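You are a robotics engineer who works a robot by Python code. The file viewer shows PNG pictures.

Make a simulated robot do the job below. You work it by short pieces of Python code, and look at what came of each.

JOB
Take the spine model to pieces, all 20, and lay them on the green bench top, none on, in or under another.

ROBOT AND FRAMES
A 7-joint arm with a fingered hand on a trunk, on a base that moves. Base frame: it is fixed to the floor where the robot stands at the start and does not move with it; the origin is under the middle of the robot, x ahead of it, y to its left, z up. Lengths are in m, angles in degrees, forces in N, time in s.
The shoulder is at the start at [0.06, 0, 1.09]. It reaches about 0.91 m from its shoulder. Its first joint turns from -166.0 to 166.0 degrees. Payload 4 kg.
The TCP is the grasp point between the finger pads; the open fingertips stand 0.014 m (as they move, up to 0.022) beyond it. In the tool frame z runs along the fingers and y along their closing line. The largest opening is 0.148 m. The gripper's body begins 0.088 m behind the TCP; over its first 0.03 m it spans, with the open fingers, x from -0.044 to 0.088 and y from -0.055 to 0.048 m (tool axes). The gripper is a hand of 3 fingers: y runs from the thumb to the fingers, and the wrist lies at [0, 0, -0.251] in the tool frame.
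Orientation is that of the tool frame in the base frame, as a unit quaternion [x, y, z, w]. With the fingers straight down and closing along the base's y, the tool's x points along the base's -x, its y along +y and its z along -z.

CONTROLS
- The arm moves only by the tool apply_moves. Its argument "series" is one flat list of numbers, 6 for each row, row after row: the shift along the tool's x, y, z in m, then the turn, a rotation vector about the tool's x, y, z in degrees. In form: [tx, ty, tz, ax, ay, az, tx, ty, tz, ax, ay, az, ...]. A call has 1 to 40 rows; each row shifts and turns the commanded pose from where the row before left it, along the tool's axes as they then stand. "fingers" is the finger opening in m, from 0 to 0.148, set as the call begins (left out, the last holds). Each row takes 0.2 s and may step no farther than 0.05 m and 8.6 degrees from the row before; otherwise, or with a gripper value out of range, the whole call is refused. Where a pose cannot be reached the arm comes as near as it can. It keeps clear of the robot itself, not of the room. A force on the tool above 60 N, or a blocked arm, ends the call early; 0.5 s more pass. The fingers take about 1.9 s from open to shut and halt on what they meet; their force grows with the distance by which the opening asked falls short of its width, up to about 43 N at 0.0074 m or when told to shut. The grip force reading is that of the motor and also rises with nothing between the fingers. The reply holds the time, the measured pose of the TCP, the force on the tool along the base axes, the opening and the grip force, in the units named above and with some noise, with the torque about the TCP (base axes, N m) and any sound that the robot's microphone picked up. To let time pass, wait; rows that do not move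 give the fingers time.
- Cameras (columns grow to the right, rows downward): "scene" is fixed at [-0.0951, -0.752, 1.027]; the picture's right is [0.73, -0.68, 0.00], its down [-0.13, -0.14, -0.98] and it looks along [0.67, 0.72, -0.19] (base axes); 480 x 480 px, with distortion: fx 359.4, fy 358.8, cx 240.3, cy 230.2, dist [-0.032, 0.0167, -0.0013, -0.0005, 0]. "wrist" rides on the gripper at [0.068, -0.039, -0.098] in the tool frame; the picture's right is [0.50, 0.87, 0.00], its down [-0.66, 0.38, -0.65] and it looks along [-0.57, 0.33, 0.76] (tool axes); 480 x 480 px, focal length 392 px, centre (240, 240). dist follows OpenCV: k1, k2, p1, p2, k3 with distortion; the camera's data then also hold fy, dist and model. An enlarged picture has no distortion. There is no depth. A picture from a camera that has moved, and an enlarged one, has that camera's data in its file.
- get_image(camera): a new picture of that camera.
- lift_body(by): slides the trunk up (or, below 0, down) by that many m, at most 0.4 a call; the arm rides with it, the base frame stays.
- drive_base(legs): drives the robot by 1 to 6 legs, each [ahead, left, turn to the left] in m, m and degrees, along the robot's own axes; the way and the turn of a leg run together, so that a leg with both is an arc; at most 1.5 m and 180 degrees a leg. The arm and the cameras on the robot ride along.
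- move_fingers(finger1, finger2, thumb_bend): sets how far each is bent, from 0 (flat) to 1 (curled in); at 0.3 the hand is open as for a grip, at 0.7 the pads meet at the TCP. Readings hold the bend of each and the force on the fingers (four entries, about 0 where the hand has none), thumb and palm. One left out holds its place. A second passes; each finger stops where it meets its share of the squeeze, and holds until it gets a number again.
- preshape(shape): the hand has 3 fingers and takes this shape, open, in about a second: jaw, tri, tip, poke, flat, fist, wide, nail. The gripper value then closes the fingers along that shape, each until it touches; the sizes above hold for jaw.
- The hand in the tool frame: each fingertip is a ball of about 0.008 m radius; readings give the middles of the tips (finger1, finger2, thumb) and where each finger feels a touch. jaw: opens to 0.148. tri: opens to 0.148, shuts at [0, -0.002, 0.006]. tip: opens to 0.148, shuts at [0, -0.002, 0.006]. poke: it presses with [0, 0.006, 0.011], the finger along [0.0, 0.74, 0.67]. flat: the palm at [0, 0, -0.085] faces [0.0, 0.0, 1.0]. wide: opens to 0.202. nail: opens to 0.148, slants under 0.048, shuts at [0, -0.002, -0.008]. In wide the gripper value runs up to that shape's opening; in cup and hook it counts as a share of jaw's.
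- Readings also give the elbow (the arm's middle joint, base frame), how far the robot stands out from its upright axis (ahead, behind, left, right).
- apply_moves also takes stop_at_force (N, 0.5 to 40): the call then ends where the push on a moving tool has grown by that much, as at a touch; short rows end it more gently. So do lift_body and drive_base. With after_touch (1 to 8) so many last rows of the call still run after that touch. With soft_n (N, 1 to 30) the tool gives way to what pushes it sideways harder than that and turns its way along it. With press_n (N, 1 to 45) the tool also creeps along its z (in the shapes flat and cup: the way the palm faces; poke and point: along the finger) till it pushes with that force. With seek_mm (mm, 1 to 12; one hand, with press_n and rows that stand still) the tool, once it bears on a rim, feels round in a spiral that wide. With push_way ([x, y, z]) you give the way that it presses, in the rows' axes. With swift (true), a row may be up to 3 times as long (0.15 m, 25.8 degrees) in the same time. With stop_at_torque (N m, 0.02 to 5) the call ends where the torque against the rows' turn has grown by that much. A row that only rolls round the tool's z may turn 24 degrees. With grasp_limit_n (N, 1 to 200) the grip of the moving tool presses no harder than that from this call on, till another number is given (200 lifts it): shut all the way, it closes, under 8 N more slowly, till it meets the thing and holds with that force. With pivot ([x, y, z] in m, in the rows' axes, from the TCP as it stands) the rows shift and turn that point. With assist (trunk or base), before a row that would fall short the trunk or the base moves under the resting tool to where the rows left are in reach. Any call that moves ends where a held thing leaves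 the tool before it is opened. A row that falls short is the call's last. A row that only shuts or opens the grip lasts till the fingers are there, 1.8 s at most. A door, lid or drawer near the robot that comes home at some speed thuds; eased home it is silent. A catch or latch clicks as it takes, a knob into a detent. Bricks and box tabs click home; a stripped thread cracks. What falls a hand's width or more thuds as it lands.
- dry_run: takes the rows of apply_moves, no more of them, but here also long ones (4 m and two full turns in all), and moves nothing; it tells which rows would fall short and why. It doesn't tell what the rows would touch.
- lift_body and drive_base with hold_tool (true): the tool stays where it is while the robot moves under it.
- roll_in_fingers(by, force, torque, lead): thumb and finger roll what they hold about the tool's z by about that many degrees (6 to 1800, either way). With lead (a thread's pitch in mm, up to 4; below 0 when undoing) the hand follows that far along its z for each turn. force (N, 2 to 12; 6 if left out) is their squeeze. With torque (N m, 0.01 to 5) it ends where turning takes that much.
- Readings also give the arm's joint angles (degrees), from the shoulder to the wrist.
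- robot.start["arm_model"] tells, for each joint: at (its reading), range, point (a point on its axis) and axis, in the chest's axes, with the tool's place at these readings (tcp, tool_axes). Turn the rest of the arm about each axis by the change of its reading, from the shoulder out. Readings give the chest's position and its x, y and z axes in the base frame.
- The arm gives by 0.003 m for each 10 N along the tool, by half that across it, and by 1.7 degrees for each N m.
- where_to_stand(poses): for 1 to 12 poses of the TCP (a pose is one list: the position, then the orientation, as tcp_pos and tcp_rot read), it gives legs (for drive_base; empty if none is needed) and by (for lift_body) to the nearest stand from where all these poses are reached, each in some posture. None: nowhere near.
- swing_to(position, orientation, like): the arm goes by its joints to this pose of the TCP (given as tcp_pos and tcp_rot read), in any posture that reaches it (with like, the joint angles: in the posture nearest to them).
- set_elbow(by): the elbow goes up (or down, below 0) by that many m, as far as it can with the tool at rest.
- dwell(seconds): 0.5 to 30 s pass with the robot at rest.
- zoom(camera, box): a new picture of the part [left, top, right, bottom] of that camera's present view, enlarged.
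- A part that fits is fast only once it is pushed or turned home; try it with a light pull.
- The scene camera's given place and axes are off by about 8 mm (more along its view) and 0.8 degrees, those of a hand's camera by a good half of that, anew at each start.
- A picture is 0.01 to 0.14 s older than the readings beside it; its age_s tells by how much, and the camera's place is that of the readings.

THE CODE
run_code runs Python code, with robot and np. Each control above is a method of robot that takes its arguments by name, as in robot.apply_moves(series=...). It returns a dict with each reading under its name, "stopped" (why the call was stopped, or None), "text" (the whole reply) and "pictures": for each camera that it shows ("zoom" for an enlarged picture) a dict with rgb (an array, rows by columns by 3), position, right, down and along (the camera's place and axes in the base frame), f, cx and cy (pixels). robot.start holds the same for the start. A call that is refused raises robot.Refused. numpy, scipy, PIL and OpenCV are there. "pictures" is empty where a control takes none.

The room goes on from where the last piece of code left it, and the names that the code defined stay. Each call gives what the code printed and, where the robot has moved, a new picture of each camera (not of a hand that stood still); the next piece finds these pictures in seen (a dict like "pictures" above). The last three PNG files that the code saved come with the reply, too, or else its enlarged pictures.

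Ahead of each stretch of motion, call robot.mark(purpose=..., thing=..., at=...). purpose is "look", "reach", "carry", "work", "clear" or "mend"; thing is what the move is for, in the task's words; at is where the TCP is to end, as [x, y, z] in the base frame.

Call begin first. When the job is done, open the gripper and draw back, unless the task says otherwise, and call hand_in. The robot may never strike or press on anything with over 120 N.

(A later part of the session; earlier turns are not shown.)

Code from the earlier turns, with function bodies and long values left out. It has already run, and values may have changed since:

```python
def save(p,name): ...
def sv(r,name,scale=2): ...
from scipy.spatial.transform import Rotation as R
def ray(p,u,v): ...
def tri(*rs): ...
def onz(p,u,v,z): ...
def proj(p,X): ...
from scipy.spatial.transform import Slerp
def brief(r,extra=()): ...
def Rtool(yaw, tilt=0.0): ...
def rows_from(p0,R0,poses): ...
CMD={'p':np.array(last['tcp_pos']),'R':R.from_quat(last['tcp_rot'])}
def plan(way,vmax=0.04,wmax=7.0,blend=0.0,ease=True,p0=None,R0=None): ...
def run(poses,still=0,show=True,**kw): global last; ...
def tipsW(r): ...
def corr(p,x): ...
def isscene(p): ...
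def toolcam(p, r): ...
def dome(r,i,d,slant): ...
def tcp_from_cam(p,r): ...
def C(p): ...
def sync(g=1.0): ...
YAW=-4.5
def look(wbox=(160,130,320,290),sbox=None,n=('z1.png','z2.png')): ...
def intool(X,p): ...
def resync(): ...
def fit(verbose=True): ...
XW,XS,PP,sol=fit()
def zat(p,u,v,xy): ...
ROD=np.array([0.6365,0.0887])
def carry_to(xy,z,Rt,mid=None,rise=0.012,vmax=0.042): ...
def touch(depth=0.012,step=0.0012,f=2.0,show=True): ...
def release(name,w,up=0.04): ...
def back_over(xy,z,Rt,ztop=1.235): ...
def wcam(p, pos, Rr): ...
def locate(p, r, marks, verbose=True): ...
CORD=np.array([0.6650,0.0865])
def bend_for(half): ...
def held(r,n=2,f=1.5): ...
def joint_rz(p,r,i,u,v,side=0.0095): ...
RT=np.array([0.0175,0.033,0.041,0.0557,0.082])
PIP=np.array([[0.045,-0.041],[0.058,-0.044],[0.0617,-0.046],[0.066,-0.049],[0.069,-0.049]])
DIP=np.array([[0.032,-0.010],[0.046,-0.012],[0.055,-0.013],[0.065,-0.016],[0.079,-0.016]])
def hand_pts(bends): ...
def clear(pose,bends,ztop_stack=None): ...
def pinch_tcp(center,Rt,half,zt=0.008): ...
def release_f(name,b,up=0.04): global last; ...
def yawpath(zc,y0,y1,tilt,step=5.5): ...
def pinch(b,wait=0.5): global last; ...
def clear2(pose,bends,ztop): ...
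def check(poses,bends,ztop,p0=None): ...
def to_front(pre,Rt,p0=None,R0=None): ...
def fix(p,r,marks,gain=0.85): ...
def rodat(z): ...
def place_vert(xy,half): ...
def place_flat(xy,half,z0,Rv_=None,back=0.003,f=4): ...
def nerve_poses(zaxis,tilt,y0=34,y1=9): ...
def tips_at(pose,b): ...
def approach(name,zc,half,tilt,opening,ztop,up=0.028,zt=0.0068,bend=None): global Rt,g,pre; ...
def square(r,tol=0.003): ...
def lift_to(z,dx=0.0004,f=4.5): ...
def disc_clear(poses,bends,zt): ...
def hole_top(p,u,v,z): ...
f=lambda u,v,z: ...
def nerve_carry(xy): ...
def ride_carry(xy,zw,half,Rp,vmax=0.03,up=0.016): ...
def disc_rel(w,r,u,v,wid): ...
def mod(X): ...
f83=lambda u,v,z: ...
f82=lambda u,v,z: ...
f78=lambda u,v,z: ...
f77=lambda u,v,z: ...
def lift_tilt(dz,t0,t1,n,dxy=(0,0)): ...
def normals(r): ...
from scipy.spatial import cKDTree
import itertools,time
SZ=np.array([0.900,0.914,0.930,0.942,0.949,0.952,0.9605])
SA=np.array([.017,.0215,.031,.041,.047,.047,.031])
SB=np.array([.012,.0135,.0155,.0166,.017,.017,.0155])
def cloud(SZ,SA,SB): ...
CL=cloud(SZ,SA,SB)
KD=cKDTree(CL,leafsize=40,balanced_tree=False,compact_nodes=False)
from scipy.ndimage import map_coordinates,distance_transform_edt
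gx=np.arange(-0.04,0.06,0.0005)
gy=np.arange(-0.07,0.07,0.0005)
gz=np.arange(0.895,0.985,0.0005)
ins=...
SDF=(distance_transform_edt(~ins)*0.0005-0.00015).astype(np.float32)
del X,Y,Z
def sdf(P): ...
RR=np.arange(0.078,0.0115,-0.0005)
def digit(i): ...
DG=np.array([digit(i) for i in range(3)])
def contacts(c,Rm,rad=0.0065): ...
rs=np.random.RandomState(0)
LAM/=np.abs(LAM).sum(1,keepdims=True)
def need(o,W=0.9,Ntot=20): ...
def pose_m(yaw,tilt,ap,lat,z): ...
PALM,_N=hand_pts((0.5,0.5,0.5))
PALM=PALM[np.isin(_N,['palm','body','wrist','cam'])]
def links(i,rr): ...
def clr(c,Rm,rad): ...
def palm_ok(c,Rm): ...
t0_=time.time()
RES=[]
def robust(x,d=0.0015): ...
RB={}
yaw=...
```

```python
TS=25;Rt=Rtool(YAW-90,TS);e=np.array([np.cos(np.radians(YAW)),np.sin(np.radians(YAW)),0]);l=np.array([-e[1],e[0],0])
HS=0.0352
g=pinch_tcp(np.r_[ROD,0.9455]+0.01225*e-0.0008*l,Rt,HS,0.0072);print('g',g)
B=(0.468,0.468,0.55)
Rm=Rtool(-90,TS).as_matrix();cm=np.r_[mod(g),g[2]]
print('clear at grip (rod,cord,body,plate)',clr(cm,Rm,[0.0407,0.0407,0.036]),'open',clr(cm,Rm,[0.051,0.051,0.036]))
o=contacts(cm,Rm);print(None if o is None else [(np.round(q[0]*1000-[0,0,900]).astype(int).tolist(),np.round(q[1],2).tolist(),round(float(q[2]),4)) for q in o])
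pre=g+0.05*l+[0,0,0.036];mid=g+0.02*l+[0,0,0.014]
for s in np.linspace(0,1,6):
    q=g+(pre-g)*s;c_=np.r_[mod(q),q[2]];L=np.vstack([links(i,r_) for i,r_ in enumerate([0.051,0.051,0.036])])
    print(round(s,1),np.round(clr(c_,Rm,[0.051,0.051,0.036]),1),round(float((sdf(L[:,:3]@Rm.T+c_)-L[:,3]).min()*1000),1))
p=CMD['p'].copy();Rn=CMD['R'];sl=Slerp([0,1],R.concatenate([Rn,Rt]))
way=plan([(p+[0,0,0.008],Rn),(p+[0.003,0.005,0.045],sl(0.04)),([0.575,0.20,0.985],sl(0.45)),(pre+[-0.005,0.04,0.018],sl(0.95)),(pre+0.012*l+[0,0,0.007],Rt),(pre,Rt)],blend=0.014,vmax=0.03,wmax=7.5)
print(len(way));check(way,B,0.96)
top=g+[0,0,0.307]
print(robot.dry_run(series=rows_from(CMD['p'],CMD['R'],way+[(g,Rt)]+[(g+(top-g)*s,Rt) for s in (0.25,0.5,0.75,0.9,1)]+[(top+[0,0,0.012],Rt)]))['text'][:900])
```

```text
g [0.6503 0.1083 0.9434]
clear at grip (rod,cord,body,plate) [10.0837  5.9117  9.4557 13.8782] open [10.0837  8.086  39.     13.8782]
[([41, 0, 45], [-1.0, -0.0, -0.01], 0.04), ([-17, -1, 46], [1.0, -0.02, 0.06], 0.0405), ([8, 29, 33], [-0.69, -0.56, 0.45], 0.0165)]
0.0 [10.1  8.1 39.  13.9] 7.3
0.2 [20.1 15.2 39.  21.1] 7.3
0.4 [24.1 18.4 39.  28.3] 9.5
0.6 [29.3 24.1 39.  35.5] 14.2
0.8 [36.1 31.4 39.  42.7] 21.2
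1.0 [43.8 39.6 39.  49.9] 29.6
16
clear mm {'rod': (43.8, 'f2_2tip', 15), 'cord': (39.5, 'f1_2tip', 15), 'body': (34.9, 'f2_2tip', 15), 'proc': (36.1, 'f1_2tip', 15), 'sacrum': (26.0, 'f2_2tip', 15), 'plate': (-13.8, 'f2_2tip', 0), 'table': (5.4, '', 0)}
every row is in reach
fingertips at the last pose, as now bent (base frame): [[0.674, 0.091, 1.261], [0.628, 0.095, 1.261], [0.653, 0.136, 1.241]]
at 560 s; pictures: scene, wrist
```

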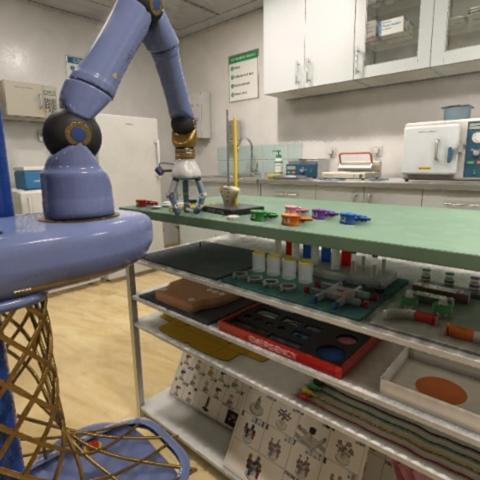

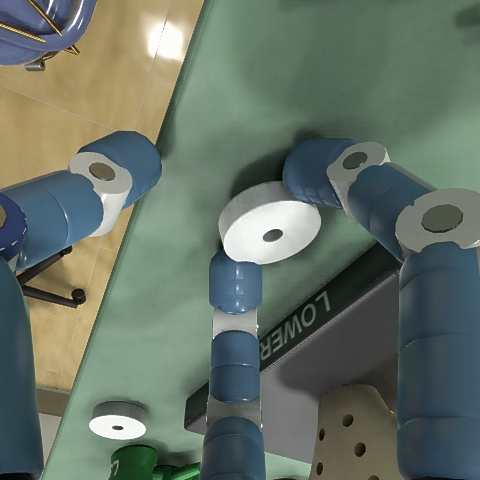

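```python
robot.mark(purpose='clear',thing='sixth disc',at=[float(v) for v in p+[0,0,0.04]])
last=robot.move_fingers(finger1=B[0],finger2=B[1],thumb_bend=B[2])
robot.mark(purpose='reach',thing='sacrum',at=[float(v) for v in g])
r=run(way,grasp_limit_n=16)
if not r['stopped']:
    r116=run(plan([(mid,Rt)],vmax=0.0055,ease=False),still=1,stop_at_force=2.5);print(r116['joint angles'],tipsW(r116))
w116,s116=look((140,100,400,360),(175,160,265,250))
```

```text
{'stopped': None, 'time_s': 565.1, 'tcp_pos': [0.6553, 0.16, 0.9763], 'tcp_rot': [0.976, -0.041, -0.008, 0.215], 'wrist_force': [0.3, 0.0, -0.9], 'wrist_torque': [-0.03, -0.01, 0.0], 'gripper_width': 0.0611, 'grasp_force': 0.0, 'bend': [0.46, 0.46, 0.56], 'finger forces': [0.1, 0.0, 0.1, 0.1, 0.0, 0.0], 'fingertips': [[0.0451, 0.0252, 0.0052], [-0.0449, 0.026, 0.0059], [-0.0001, -0.0348, 0.0054]]}
{"joints allow a turn about the tool's z of": [100.0, -320.0]}
   err mm [ 1.   1.8 -3.1] deg [ 0.15 -0.13 -0.29]
{'stopped': None, 'time_s': 567.1, 'tcp_pos': [0.6538, 0.128, 0.9567], 'tcp_rot': [0.976, -0.04, -0.008, 0.215], 'wrist_force': [-1.0, 0.4, 0.0], 'wrist_torque': [-0.01, 0.02, 0.0], 'gripper_width': 0.0611, 'grasp_force': 0.0, 'bend': [0.46, 0.46, 0.56], 'finger forces': [0.0, 0.0, 0.1, 0.0, 0.0, 0.0], 'fingertips': [[0.0451, 0.0252, 0.0052], [-0.0449, 0.026, 0.0059], [-0.0001, -0.0348, 0.0054]]}
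{"joints allow a turn about the tool's z of": [100.0, -320.0]}
   err mm [ 1.9 -0.3 -0.7] deg [ 0.15 -0.1  -0.17]
[-17.7, 38.0, 5.3, 86.0, -27.0, 70.3, 129.3] [[0.6967 0.0994 0.9626]
 [0.6069 0.1057 0.9622]
 [0.6561 0.1572 0.9372]]
at 567 s; pictures: scene, wrist, z1.png, z2.png
```

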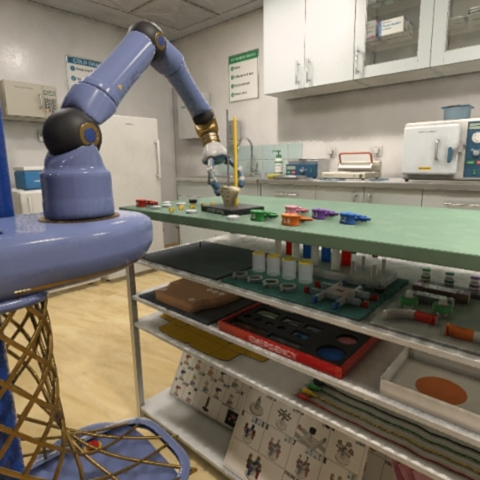

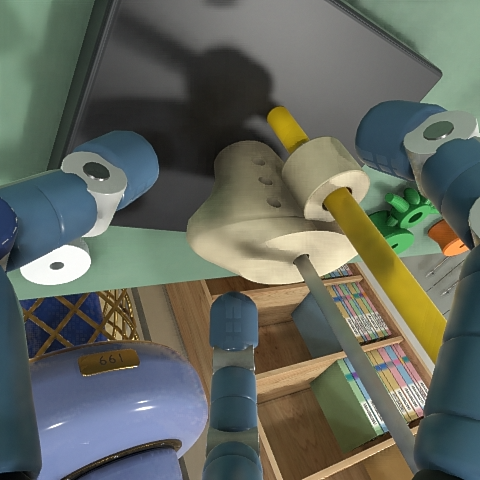

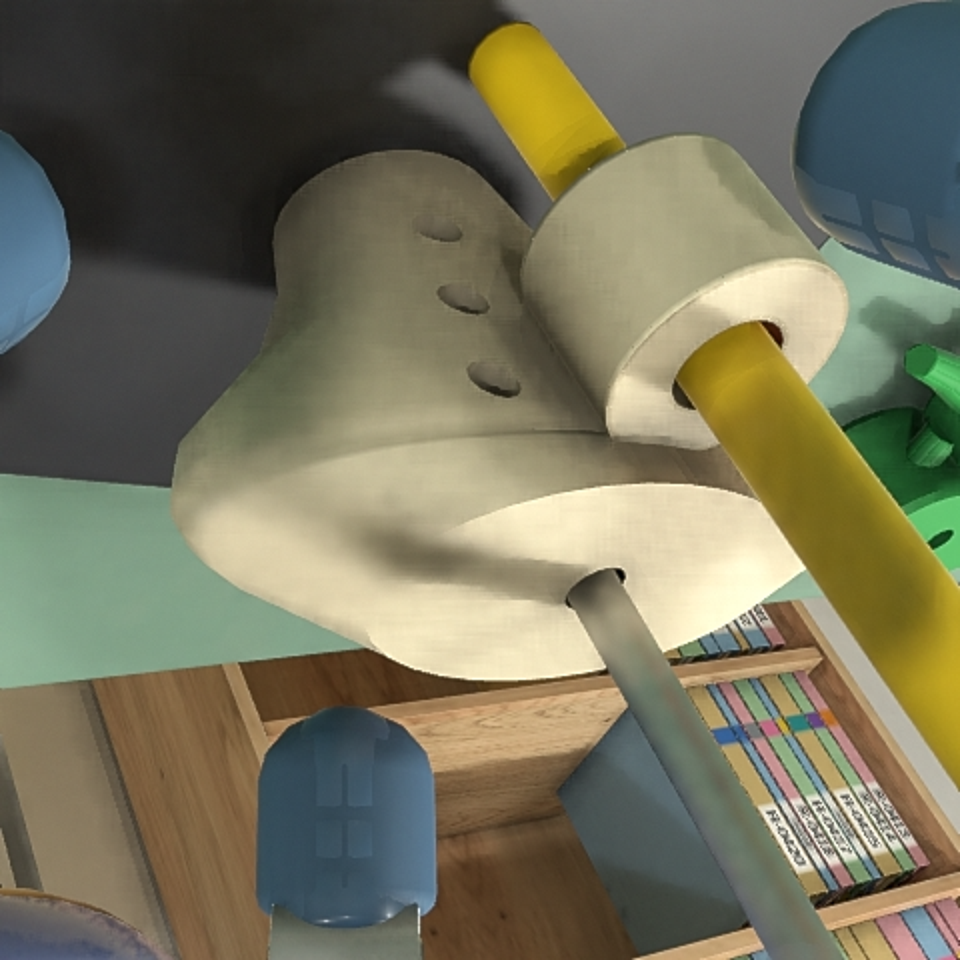

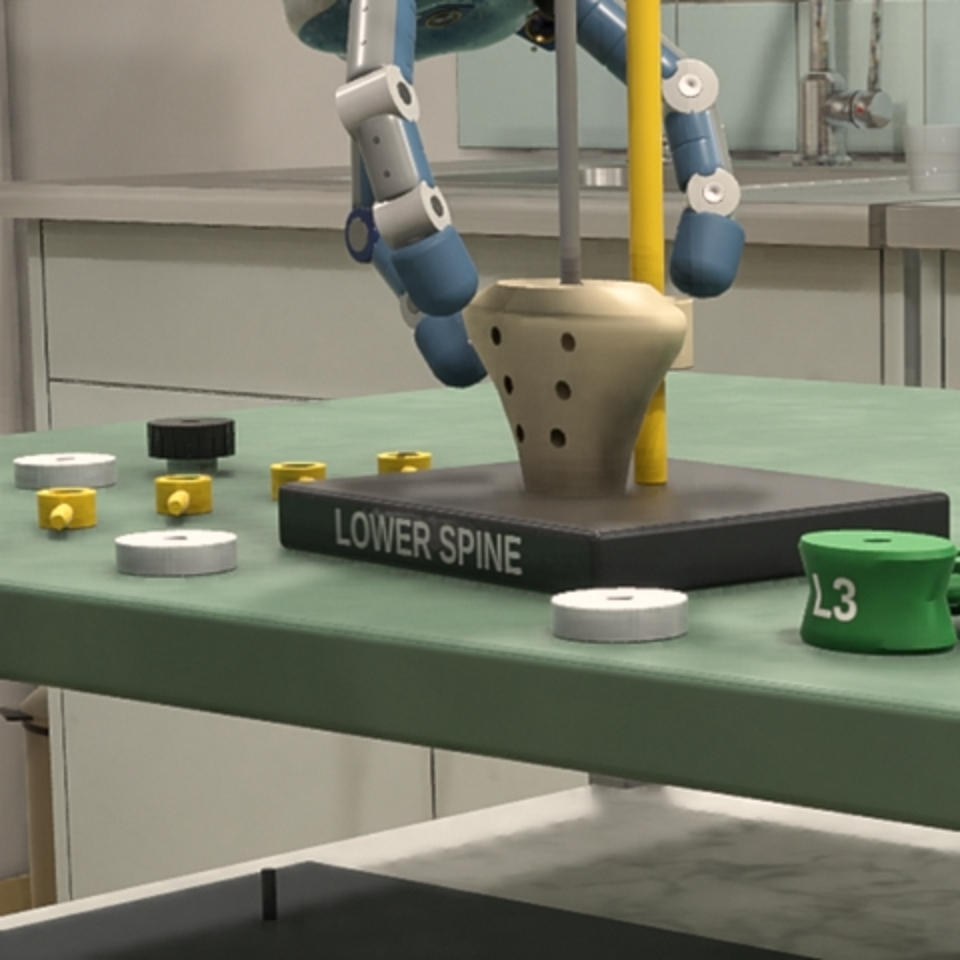

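```python
print(PP)
cordat=lambda z:np.r_[np.array(PP['rod'][:2])+(np.array(CORD)-ROD),z+0.0027]
marks=[(rodat(0.9605),596,587),(cordat(0.955),725,357)]
fix(w116,r116,marks,0.7)
r117=run(plan([(g,Rt)],vmax=0.005,ease=False),still=1,stop_at_force=2.5);print(tipsW(r117),[np.round(mod(q)*1000,1) for q in tipsW(r117)])
w117,s117=look((170,100,410,340),(205,160,265,220))
```

```text
{'rod': array([0.6363, 0.0885, 1.1933]), 'cord': array([0.6643, 0.0865, 1.1735]), 'T12R': array([0.6696, 0.0483, 1.1608]), 'T12L': array([0.6745, 0.1219, 1.1613]), 'L1R': array([0.6693, 0.0474, 1.1256]), 'L1L': array([0.6744, 0.1231, 1.1265]), 'n1R': array([0.6621, 0.0522, 1.1379]), 'n1L': array([0.6662, 0.1195, 1.139 ]), 'n2R': array([0.6619, 0.0522, 1.103 ]), 'FR': array([0.5798, 0.0145, 0.9018]), 'FL': array([0.5924, 0.1714, 0.902 ]), 'RR': array([0.7059, 0.004 , 0.9019]), 'RL': array([0.7184, 0.1613, 0.9018])}
tcp [0.652  0.1273 0.9573] shift [-1.4438 -0.8377  1.4047] res [-2.3 -2.3  2.4  2.9]
e [ 1.3761 -0.6383 -0.4229]
{'stopped': None, 'time_s': 568.5, 'tcp_pos': [0.6509, 0.1094, 0.9432], 'tcp_rot': [0.976, -0.04, -0.008, 0.215], 'wrist_force': [-0.4, 0.2, 0.6], 'wrist_torque': [-0.03, -0.02, -0.01], 'gripper_width': 0.0611, 'grasp_force': 0.0, 'bend': [0.46, 0.46, 0.56], 'finger forces': [0.1, 0.1, 0.0, 0.0, 0.0, 0.0], 'fingertips': [[0.0451, 0.0252, 0.0052], [-0.0449, 0.026, 0.0059], [-0.0001, -0.0348, 0.0054]]}
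{"joints allow a turn about the tool's z of": [110.0, -320.0]}
   err mm [ 0.6  1.1 -0.2] deg [ 0.15 -0.1  -0.17]
[[0.6938 0.0808 0.9491]
 [0.604  0.0871 0.9487]
 [0.6532 0.1386 0.9237]] [array([57.7, -3.4]), array([-32.3,  -4.2]), array([12.8, 51.1])]
at 569 s; pictures: scene, wrist, z1.png, z2.png
```

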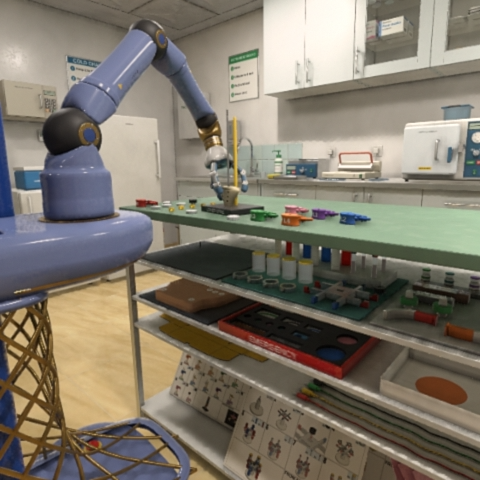

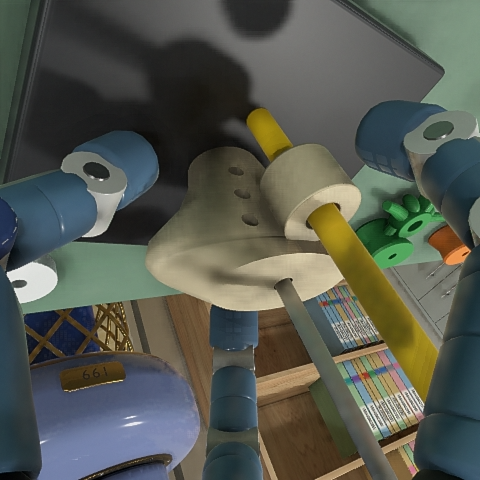

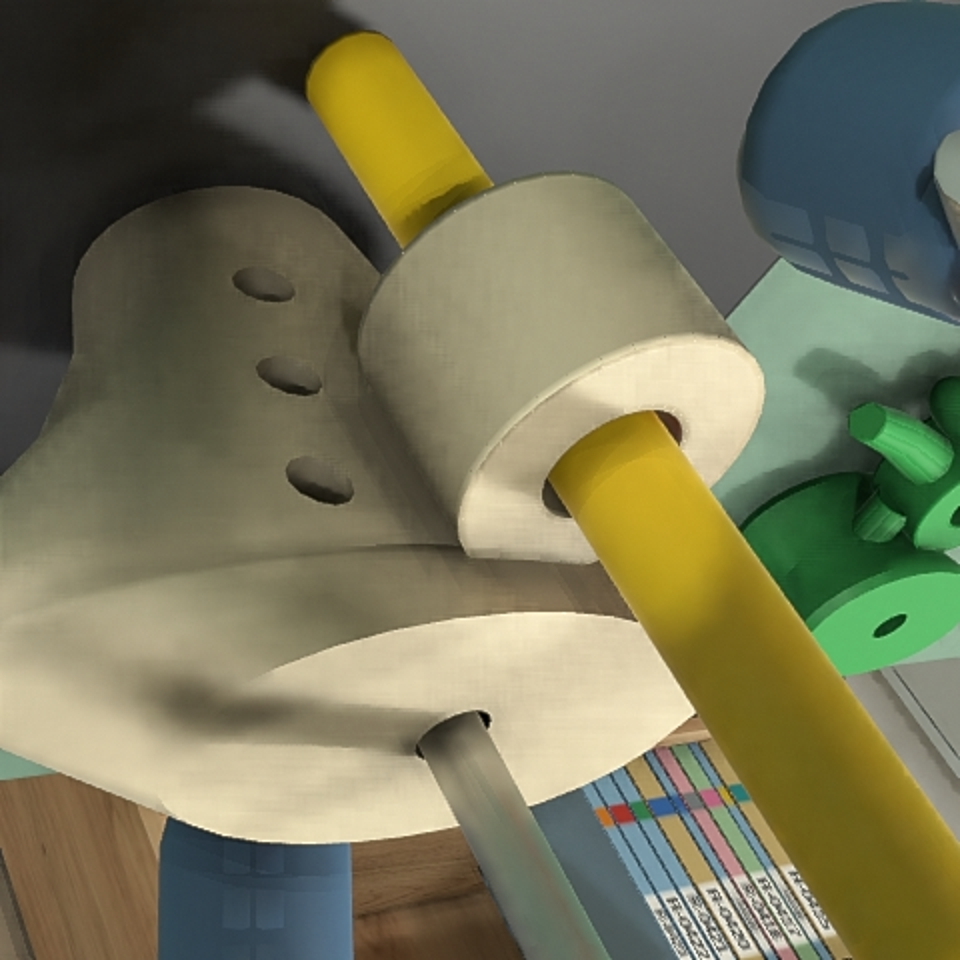

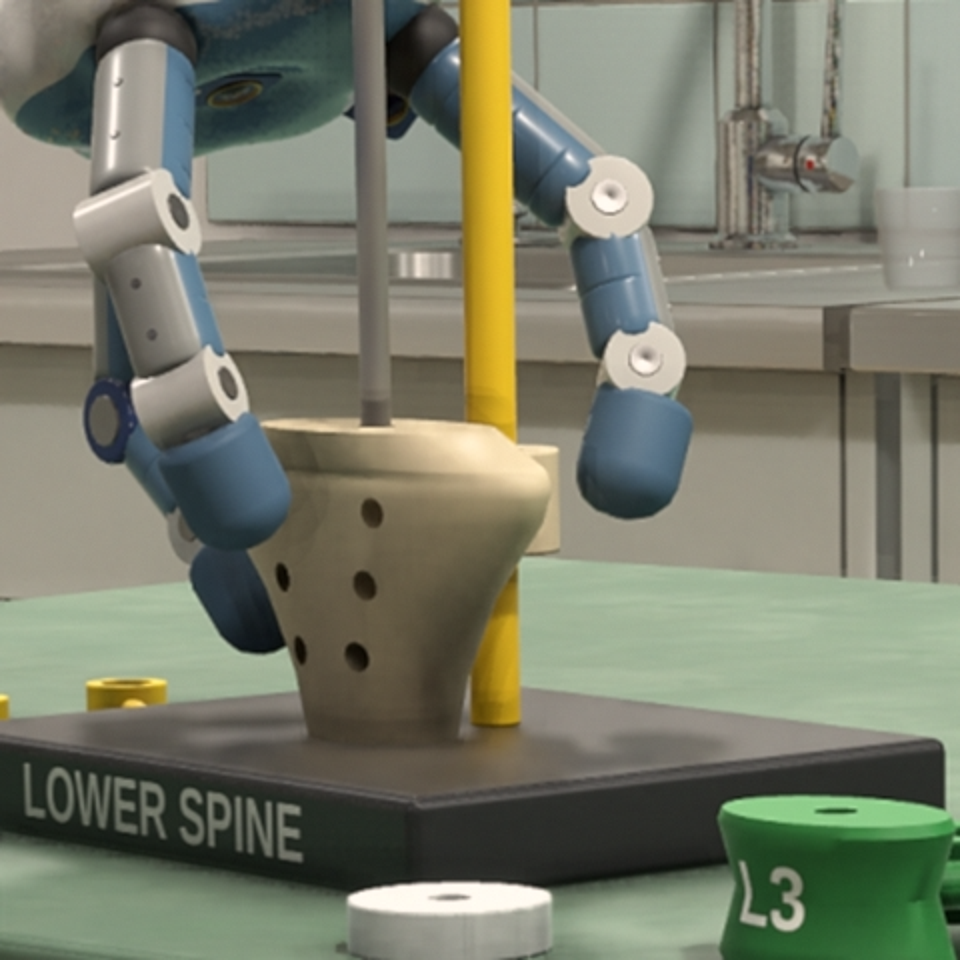

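```python
pos,Rr=locate(w117,r117,[(rodat(0.9605),454,735),(cordat(0.955),612,452)])
for nm,P_,R_ in (('vision',pos,Rr),('reading',np.array(r117['tcp_pos']),R.from_quat(r117['tcp_rot'])),('camera',tcp_from_cam(w117,r117),R.from_quat(r117['tcp_rot']))):
    print(nm,[np.round(np.r_[mod(q)*1000,q[2]*1000],1).tolist() for q in (P_+R_.apply([s*HS,HS*np.tan(np.radians(30)),0.0072]) for s in (1,-1))])
# direct: cord and rod entries seen from this camera, in the tool frame
Rr0=R.from_quat(r117['tcp_rot']);t0=tcp_from_cam(w117,r117)
for nm,u,v,z in [('cord',612,452,0.955),('rod',454,735,0.9605),('cord foot',352,82,0.900)]:
    for dz in (0.0,0.0027):
        X=onz(C(w117),u/2,v/2,z+dz);print(nm,dz,np.round(mod(X)*1000,1),np.round(Rr0.inv().apply(X-t0)*1000,1))
print('scene tips',[np.round(proj(C(s117),q+[0,0,0.0027])*2,0) for q in tipsW(r117)])
```

```text
tcp [0.6482 0.1078 0.9438] shift [-2.3632 -1.0158  1.5022] res [-1.7 -2.9  1.8  3.7]
vision [[45.3, -1.7, 946.0], [-25.1, -1.3, 945.6]]
reading [[47.9, 0.2, 945.3], [-22.5, 0.4, 945.1]]
camera [[47.4, -1.0, 943.4], [-23.0, -0.8, 943.3]]
cord 0.0 [31.2  1.5] [19.1 23.  -4.4]
cord 0.0027 [33.4  5.5] [21.3 20.4 -8.5]
rod 0.0 [ 0.5 -1.5] [-11.6  28.1  -8.1]
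rod 0.0027 [4.3 3.1] [ -7.8  25.1 -12.5]
cord foot 0.0 [28.6 -1.4] [16.4  2.4 46.7]
cord foot 0.0027 [29.8  0.9] [17.6  1.5 43.3]
scene tips [array([612., 476.]), array([244., 504.]), array([269., 601.])]
at 569 s; pictures: none, as the robot has not moved
```

```python
r=run([(CMD['p']-0.0012*l,Rt)],show=False)
r=pinch(0.575)
r118=robot.dwell(seconds=0.5);last=r118;brief(r118);print(square(r118));normals(r118);print([np.round(mod(q)*1000,1) for q in tipsW(r118)])
w118,s118=look((170,100,410,340),(205,160,265,220))
```

```text
{'stopped': None, 'time_s': 570.1, 'tcp_pos': [0.6501, 0.1059, 0.9445], 'tcp_rot': [0.976, -0.039, -0.008, 0.216], 'wrist_force': [0.7, -2.2, 0.9], 'wrist_torque': [-0.03, 0.05, -0.03], 'gripper_width': 0.0509, 'grasp_force': 5.1, 'bend': [0.52, 0.54, 0.56], 'finger forces': [5.2, 4.2, 0.0, 0.0, 0.0, 0.0], 'fingertips': [[0.0357, 0.0198, 0.0075], [-0.0331, 0.0179, 0.0076], [-0.0001, -0.0348, 0.0054]]}
{'mean force': [0.61, -0.88, 0.95], 'touch': [[0.0307, 0.0189, 0.0064], [-0.0269, 0.0185, 0.0075], None]}
{'stopped': None, 'time_s': 570.6, 'tcp_pos': [0.65, 0.106, 0.9444], 'tcp_rot': [0.976, -0.039, -0.008, 0.216], 'wrist_force': [0.1, -2.4, 1.3], 'wrist_torque': [0.0, 0.01, -0.01], 'gripper_width': 0.0506, 'grasp_force': 4.9, 'bend': [0.52, 0.54, 0.56], 'finger forces': [5.4, 4.3, 0.0, 0.0, 0.1, 0.0], 'fingertips': [[0.0357, 0.0198, 0.0075], [-0.0331, 0.0179, 0.0076], [-0.0001, -0.0348, 0.0054]]}
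{'mean force': [0.72, -2.95, 1.73], 'touch': [[0.0312, 0.0192, 0.0066], [-0.0271, 0.0175, 0.0068], None]}
touch offsets [[-0.6, -0.9], [-0.4, -0.8]]
True
touch-tip (base, mm) [[-4.4, 1.3, 0.6], [6.0, 0.2, 0.6], None] contacts z [0.9466, 0.9456, None]
[array([47.8, -2.8]), array([-21. ,  -1.1]), array([12.1, 47.6])]
at 571 s; pictures: scene, wrist, z1.png, z2.png
```

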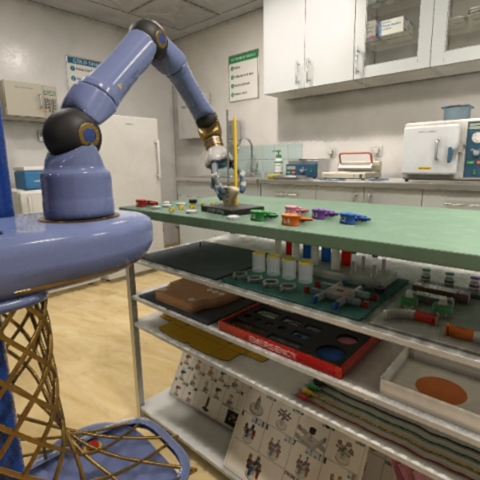

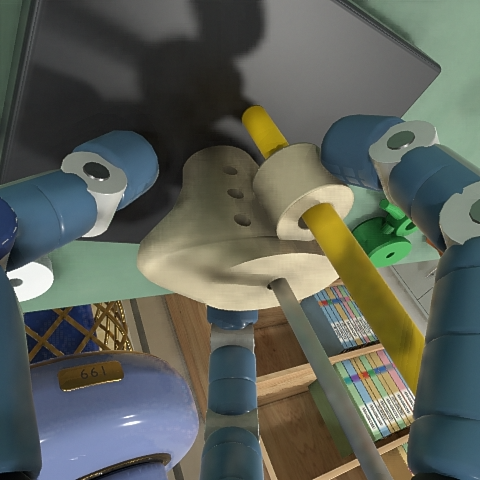

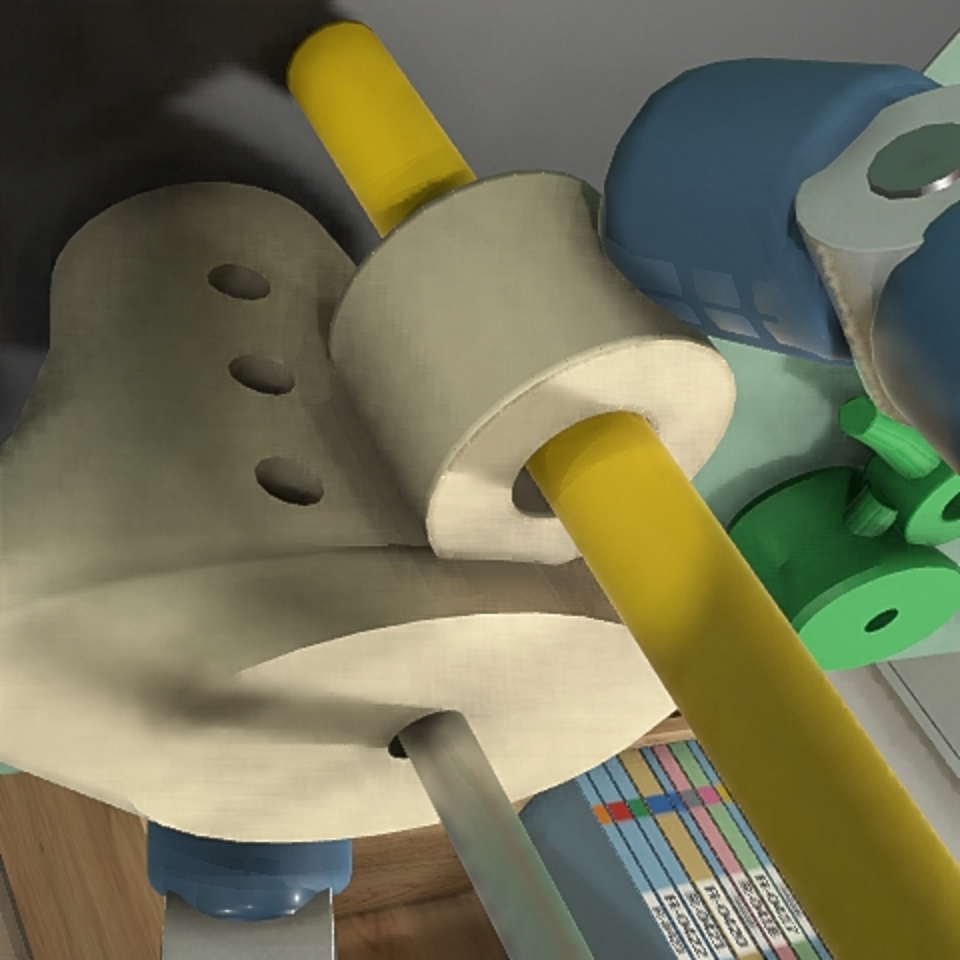

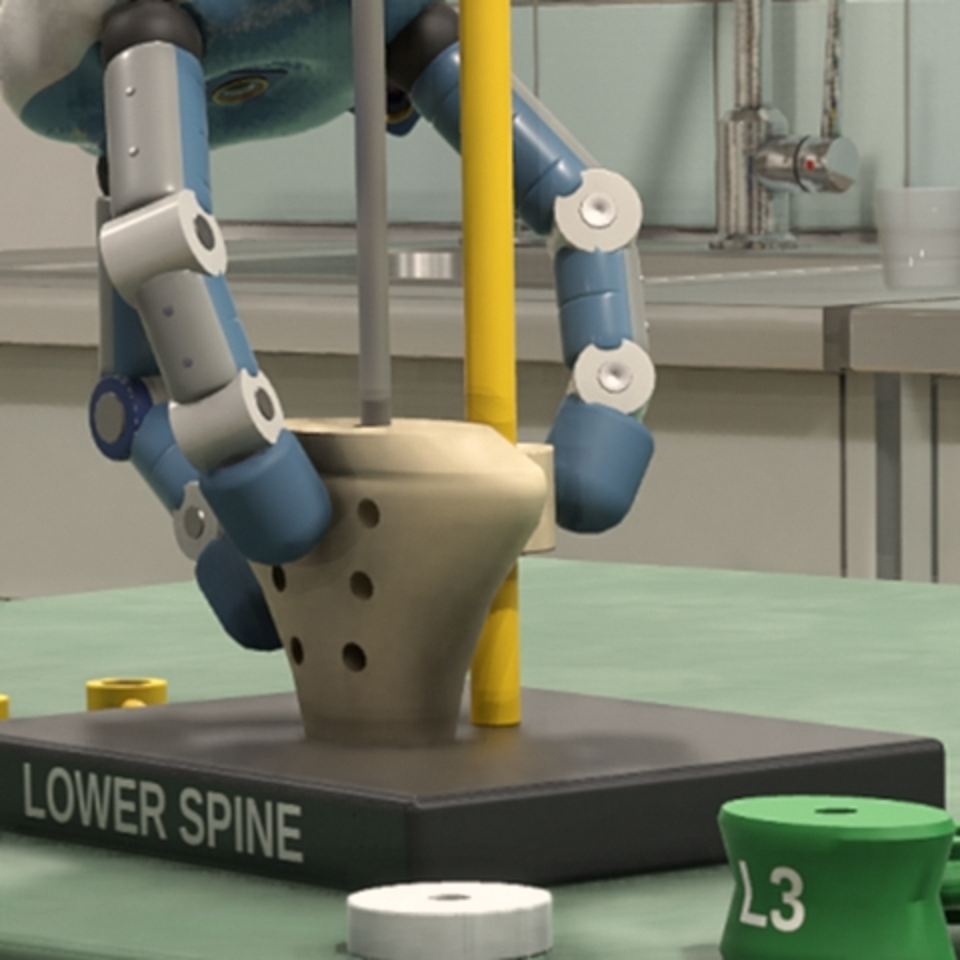

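```python
Rr0=R.from_quat(r118['tcp_rot']);t0=tcp_from_cam(w118,r118)
tp=[t0+Rr0.apply(q) for q in r118['fingertips'][:2]];print('tips',[np.round(np.r_[mod(q)*1000,q[2]*1000],1) for q in tp])
oo,dd=ray(C(w118),592/2,452/2)
for z in (0.952,0.953,0.954,0.955):
    print(z,'collar hole',np.round(mod(onz(C(w118),585/2,459/2,z))*1000,1),'cord',np.round(mod(onz(C(w118),590/2,450/2,z))*1000,1),'rod',np.round(mod(onz(C(w118),437/2,733/2,z+0.0065))*1000,1),'foot',np.round(mod(onz(C(w118),332/2,72/2,z-0.054))*1000,1))
# range from the collar's width
q=C(w118);a=np.array([[330,352],[603,185]])/2;print(np.linalg.norm(a[0]-a[1]))
```

```text
tips [array([ 47.7,  -2.4, 944.9]), array([-21.1,  -0.7, 943.9])]
0.952 collar hole [25.8 -4.9] cord [26.8 -4.6] rod [-4.8 -7. ] foot [26.9 -3.2]
0.953 collar hole [26.6 -3.5] cord [27.7 -3.2] rod [-3.4 -5.3] foot [27.4 -2.4]
0.954 collar hole [27.5 -2. ] cord [28.5 -1.7] rod [-2.  -3.7] foot [27.9 -1.6]
0.955 collar hole [28.3 -0.6] cord [29.3 -0.2] rod [-0.6 -2. ] foot [28.3 -0.8]
160.01406188207335
at 571 s; pictures: none, as the robot has not moved
```

```python
robot.mark(purpose='carry',thing='sacrum',at=[0.615,-0.30,0.925])
p=CMD['p'].copy();Rn=CMD['R'];d=np.array([0.0003,-0.0018,0])
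way=[(p+0.6*d+[0,0,0.001],Rn),(p+d+[0,0,0.003],Rn)]+[(p+d+[0,0,z],Rn) for z in (0.007,0.012,0.017,0.022,0.026,0.03)]
r119=run(way,still=2,stop_at_force=6);normals(r119)
w119,s119=look((170,100,410,340),(205,155,265,215))
```

```text
{'stopped': None, 'time_s': 572.8, 'tcp_pos': [0.6493, 0.1062, 0.9739], 'tcp_rot': [0.976, -0.04, -0.008, 0.214], 'wrist_force': [1.8, -1.9, -1.5], 'wrist_torque': [0.05, -0.02, 0.03], 'gripper_width': 0.0499, 'grasp_force': 4.7, 'bend': [0.52, 0.54, 0.56], 'finger forces': [5.9, 4.1, 0.0, 0.0, 0.0, 0.1], 'fingertips': [[0.0373, 0.0181, 0.0057], [-0.0321, 0.0169, 0.0071], [-0.0001, -0.0348, 0.0054]]}
{'mean force': [1.8, -1.05, -2.01], 'touch': [[0.0308, 0.0174, 0.0053], [-0.0262, 0.0171, 0.0066], None], "joints allow a turn about the tool's z of": [50.0, -320.0]}
   err mm [-1.2  0.9  0.5] deg [ 0.26 -0.11 -0.17]
touch-tip (base, mm) [[-6.4, 1.3, 0.1], [5.9, -0.5, 0.5], None] contacts z [0.9764, 0.975, None]
at 573 s; pictures: scene, wrist, z1.png, z2.png
```

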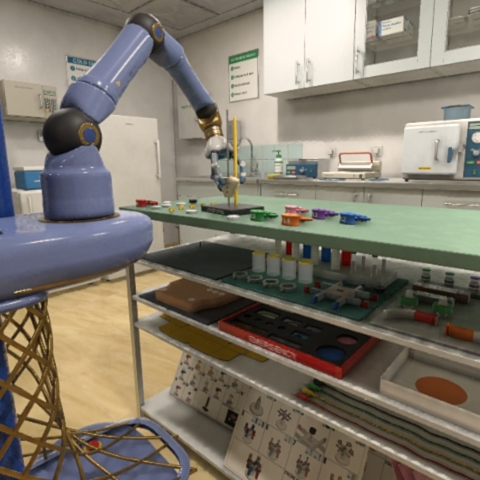

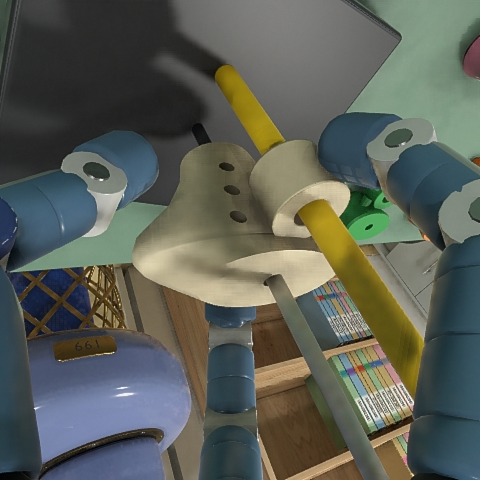

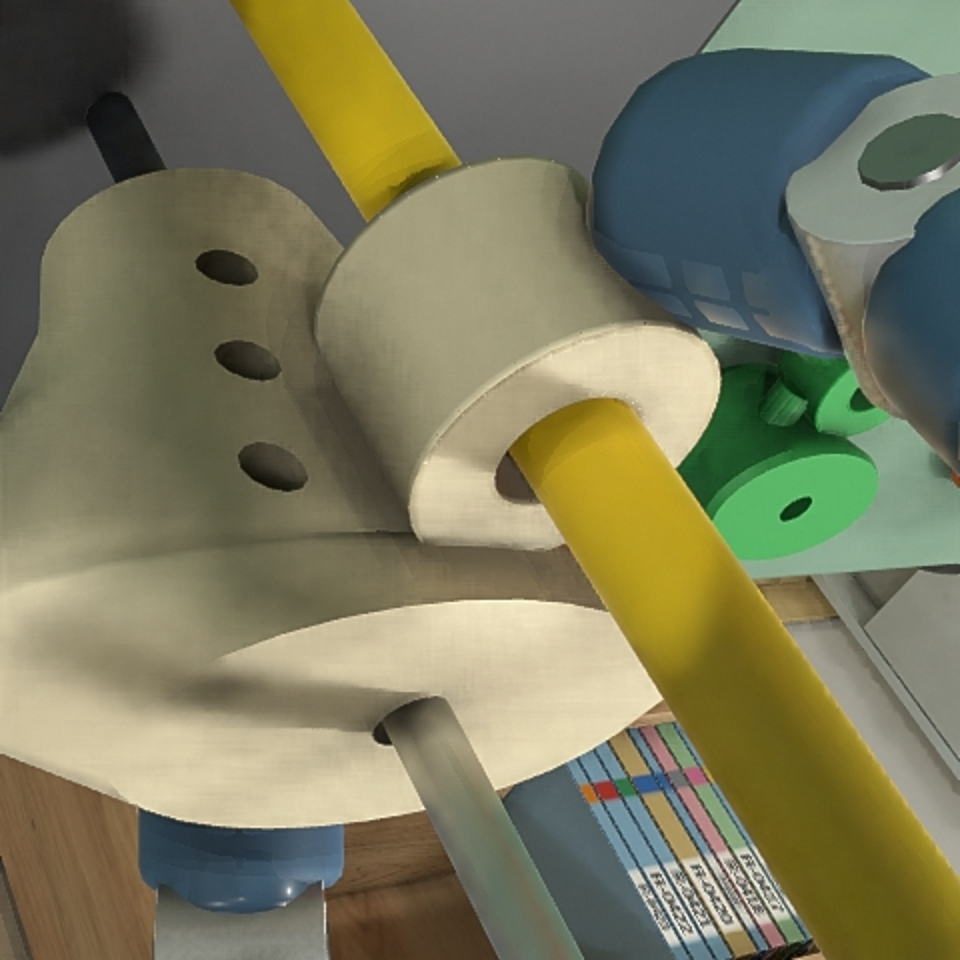

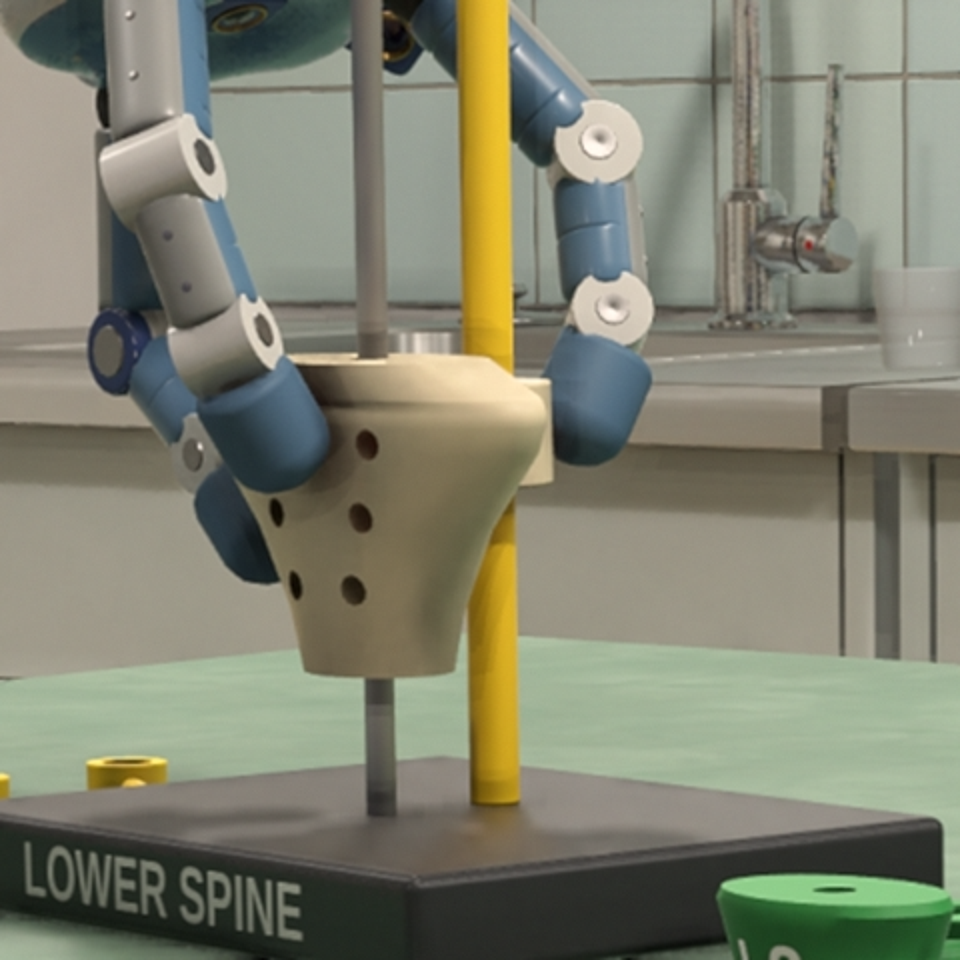

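```python
p=CMD['p'].copy();Rn=CMD['R'];d=np.array([0.001,-0.0008,0])
q=p+d+[0,0,0.003]
way=[(q,Rn)]+plan([(q+[0,0,0.057],Rn)],vmax=0.005,ease=False,p0=q,R0=Rn)
r120=run(way,still=2,stop_at_force=4.5);normals(r120)
w120,s120=look((170,100,410,340),(205,135,265,195))
```

```text
{'stopped': None, 'time_s': 576.0, 'tcp_pos': [0.6512, 0.1052, 1.0321], 'tcp_rot': [0.976, -0.04, -0.008, 0.214], 'wrist_force': [-0.6, -0.8, -0.7], 'wrist_torque': [0.0, 0.06, -0.03], 'gripper_width': 0.0487, 'grasp_force': 4.9, 'bend': [0.53, 0.54, 0.56], 'finger forces': [4.4, 5.2, 0.0, 0.1, 0.0, 0.0], 'fingertips': [[0.0352, 0.0173, 0.0058], [-0.0329, 0.0163, 0.0082], [-0.0001, -0.0348, 0.0054]]}
{'mean force': [-1.29, -0.11, -0.71], 'touch': [[0.0294, 0.0172, 0.0061], [-0.0282, 0.017, 0.0069], None], "joints allow a turn about the tool's z of": [110.0, -320.0]}
   err mm [-0.3  0.7 -1.3] deg [ 0.26 -0.11 -0.17]
touch-tip (base, mm) [[-5.8, 0.4, -0.3], [4.7, -0.5, 1.5], None] contacts z [1.0338, 1.0329, None]
at 576 s; pictures: scene, wrist, z1.png, z2.png
```

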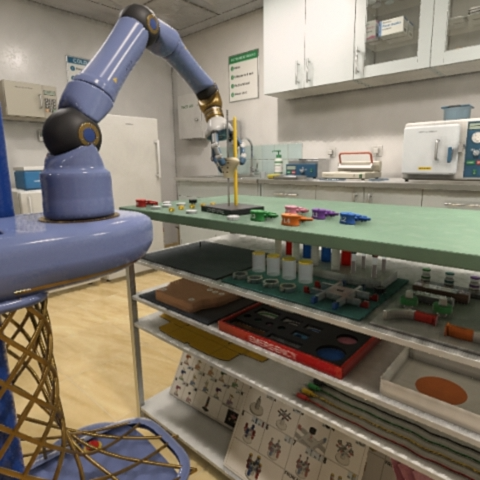

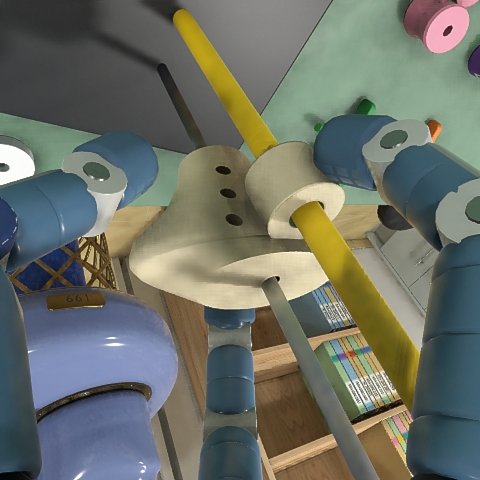

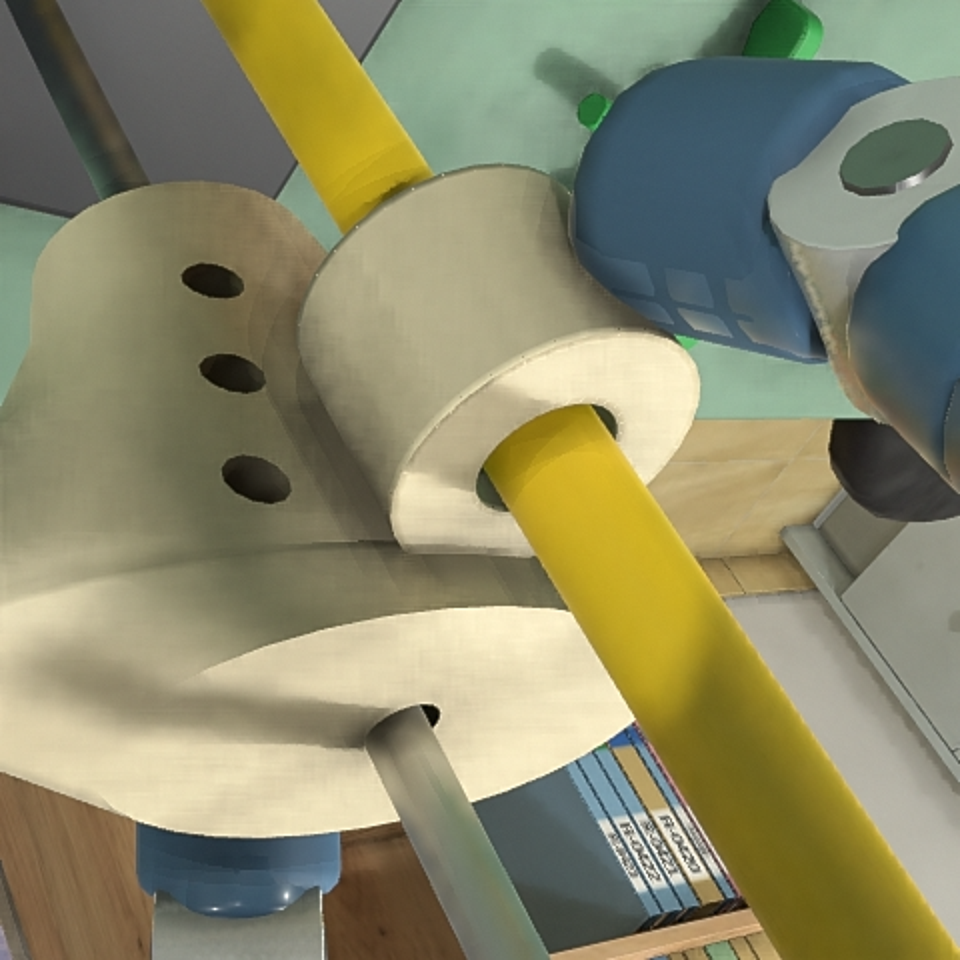

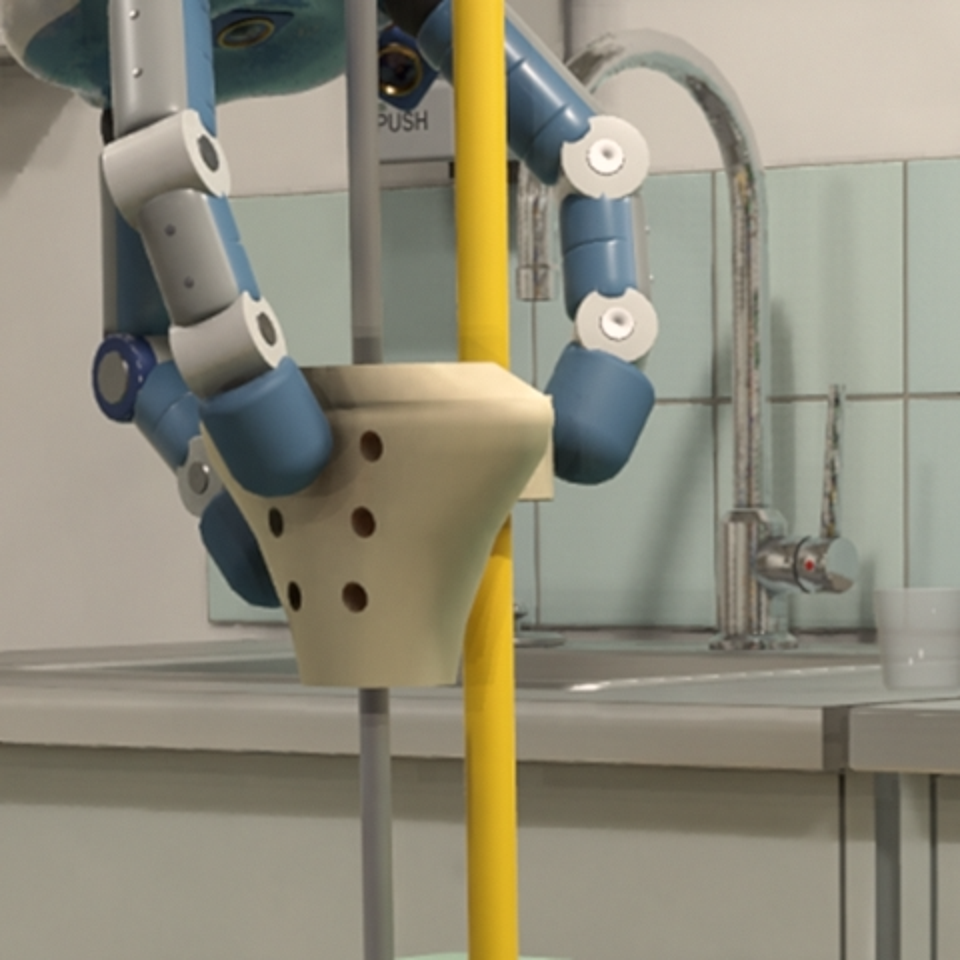

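```python
robot.mark(purpose='carry',thing='sacrum',at=[0.651,0.1045,1.25])
r=lift_to(1.14,dx=-0.0004,f=4.5)
r=robot.dwell(seconds=0.5) if False else r
a,b=look((130,110,370,350),(200,60,400,260))
```

```text
{'stopped': None, 'time_s': 580.8, 'tcp_pos': [0.6514, 0.1045, 1.1399], 'tcp_rot': [0.976, -0.04, -0.008, 0.214], 'wrist_force': [-0.7, -0.1, -1.5], 'wrist_torque': [0.05, 0.03, -0.05], 'gripper_width': 0.0488, 'grasp_force': 5.8, 'bend': [0.53, 0.54, 0.56], 'finger forces': [4.6, 4.9, 0.0, 0.1, 0.0, 0.0], 'fingertips': [[0.0352, 0.0173, 0.0058], [-0.0329, 0.0163, 0.0082], [-0.0001, -0.0348, 0.0054]]}
{'touch': [[0.0304, 0.0179, 0.0064], [-0.0274, 0.0165, 0.0069], None], "joints allow a turn about the tool's z of": [60.0, -310.0]}
   err mm [ 0.3 -0.  -0.1] deg [ 0.26 -0.11 -0.17]
at 581 s; pictures: scene, wrist, z1.png, z2.png
```

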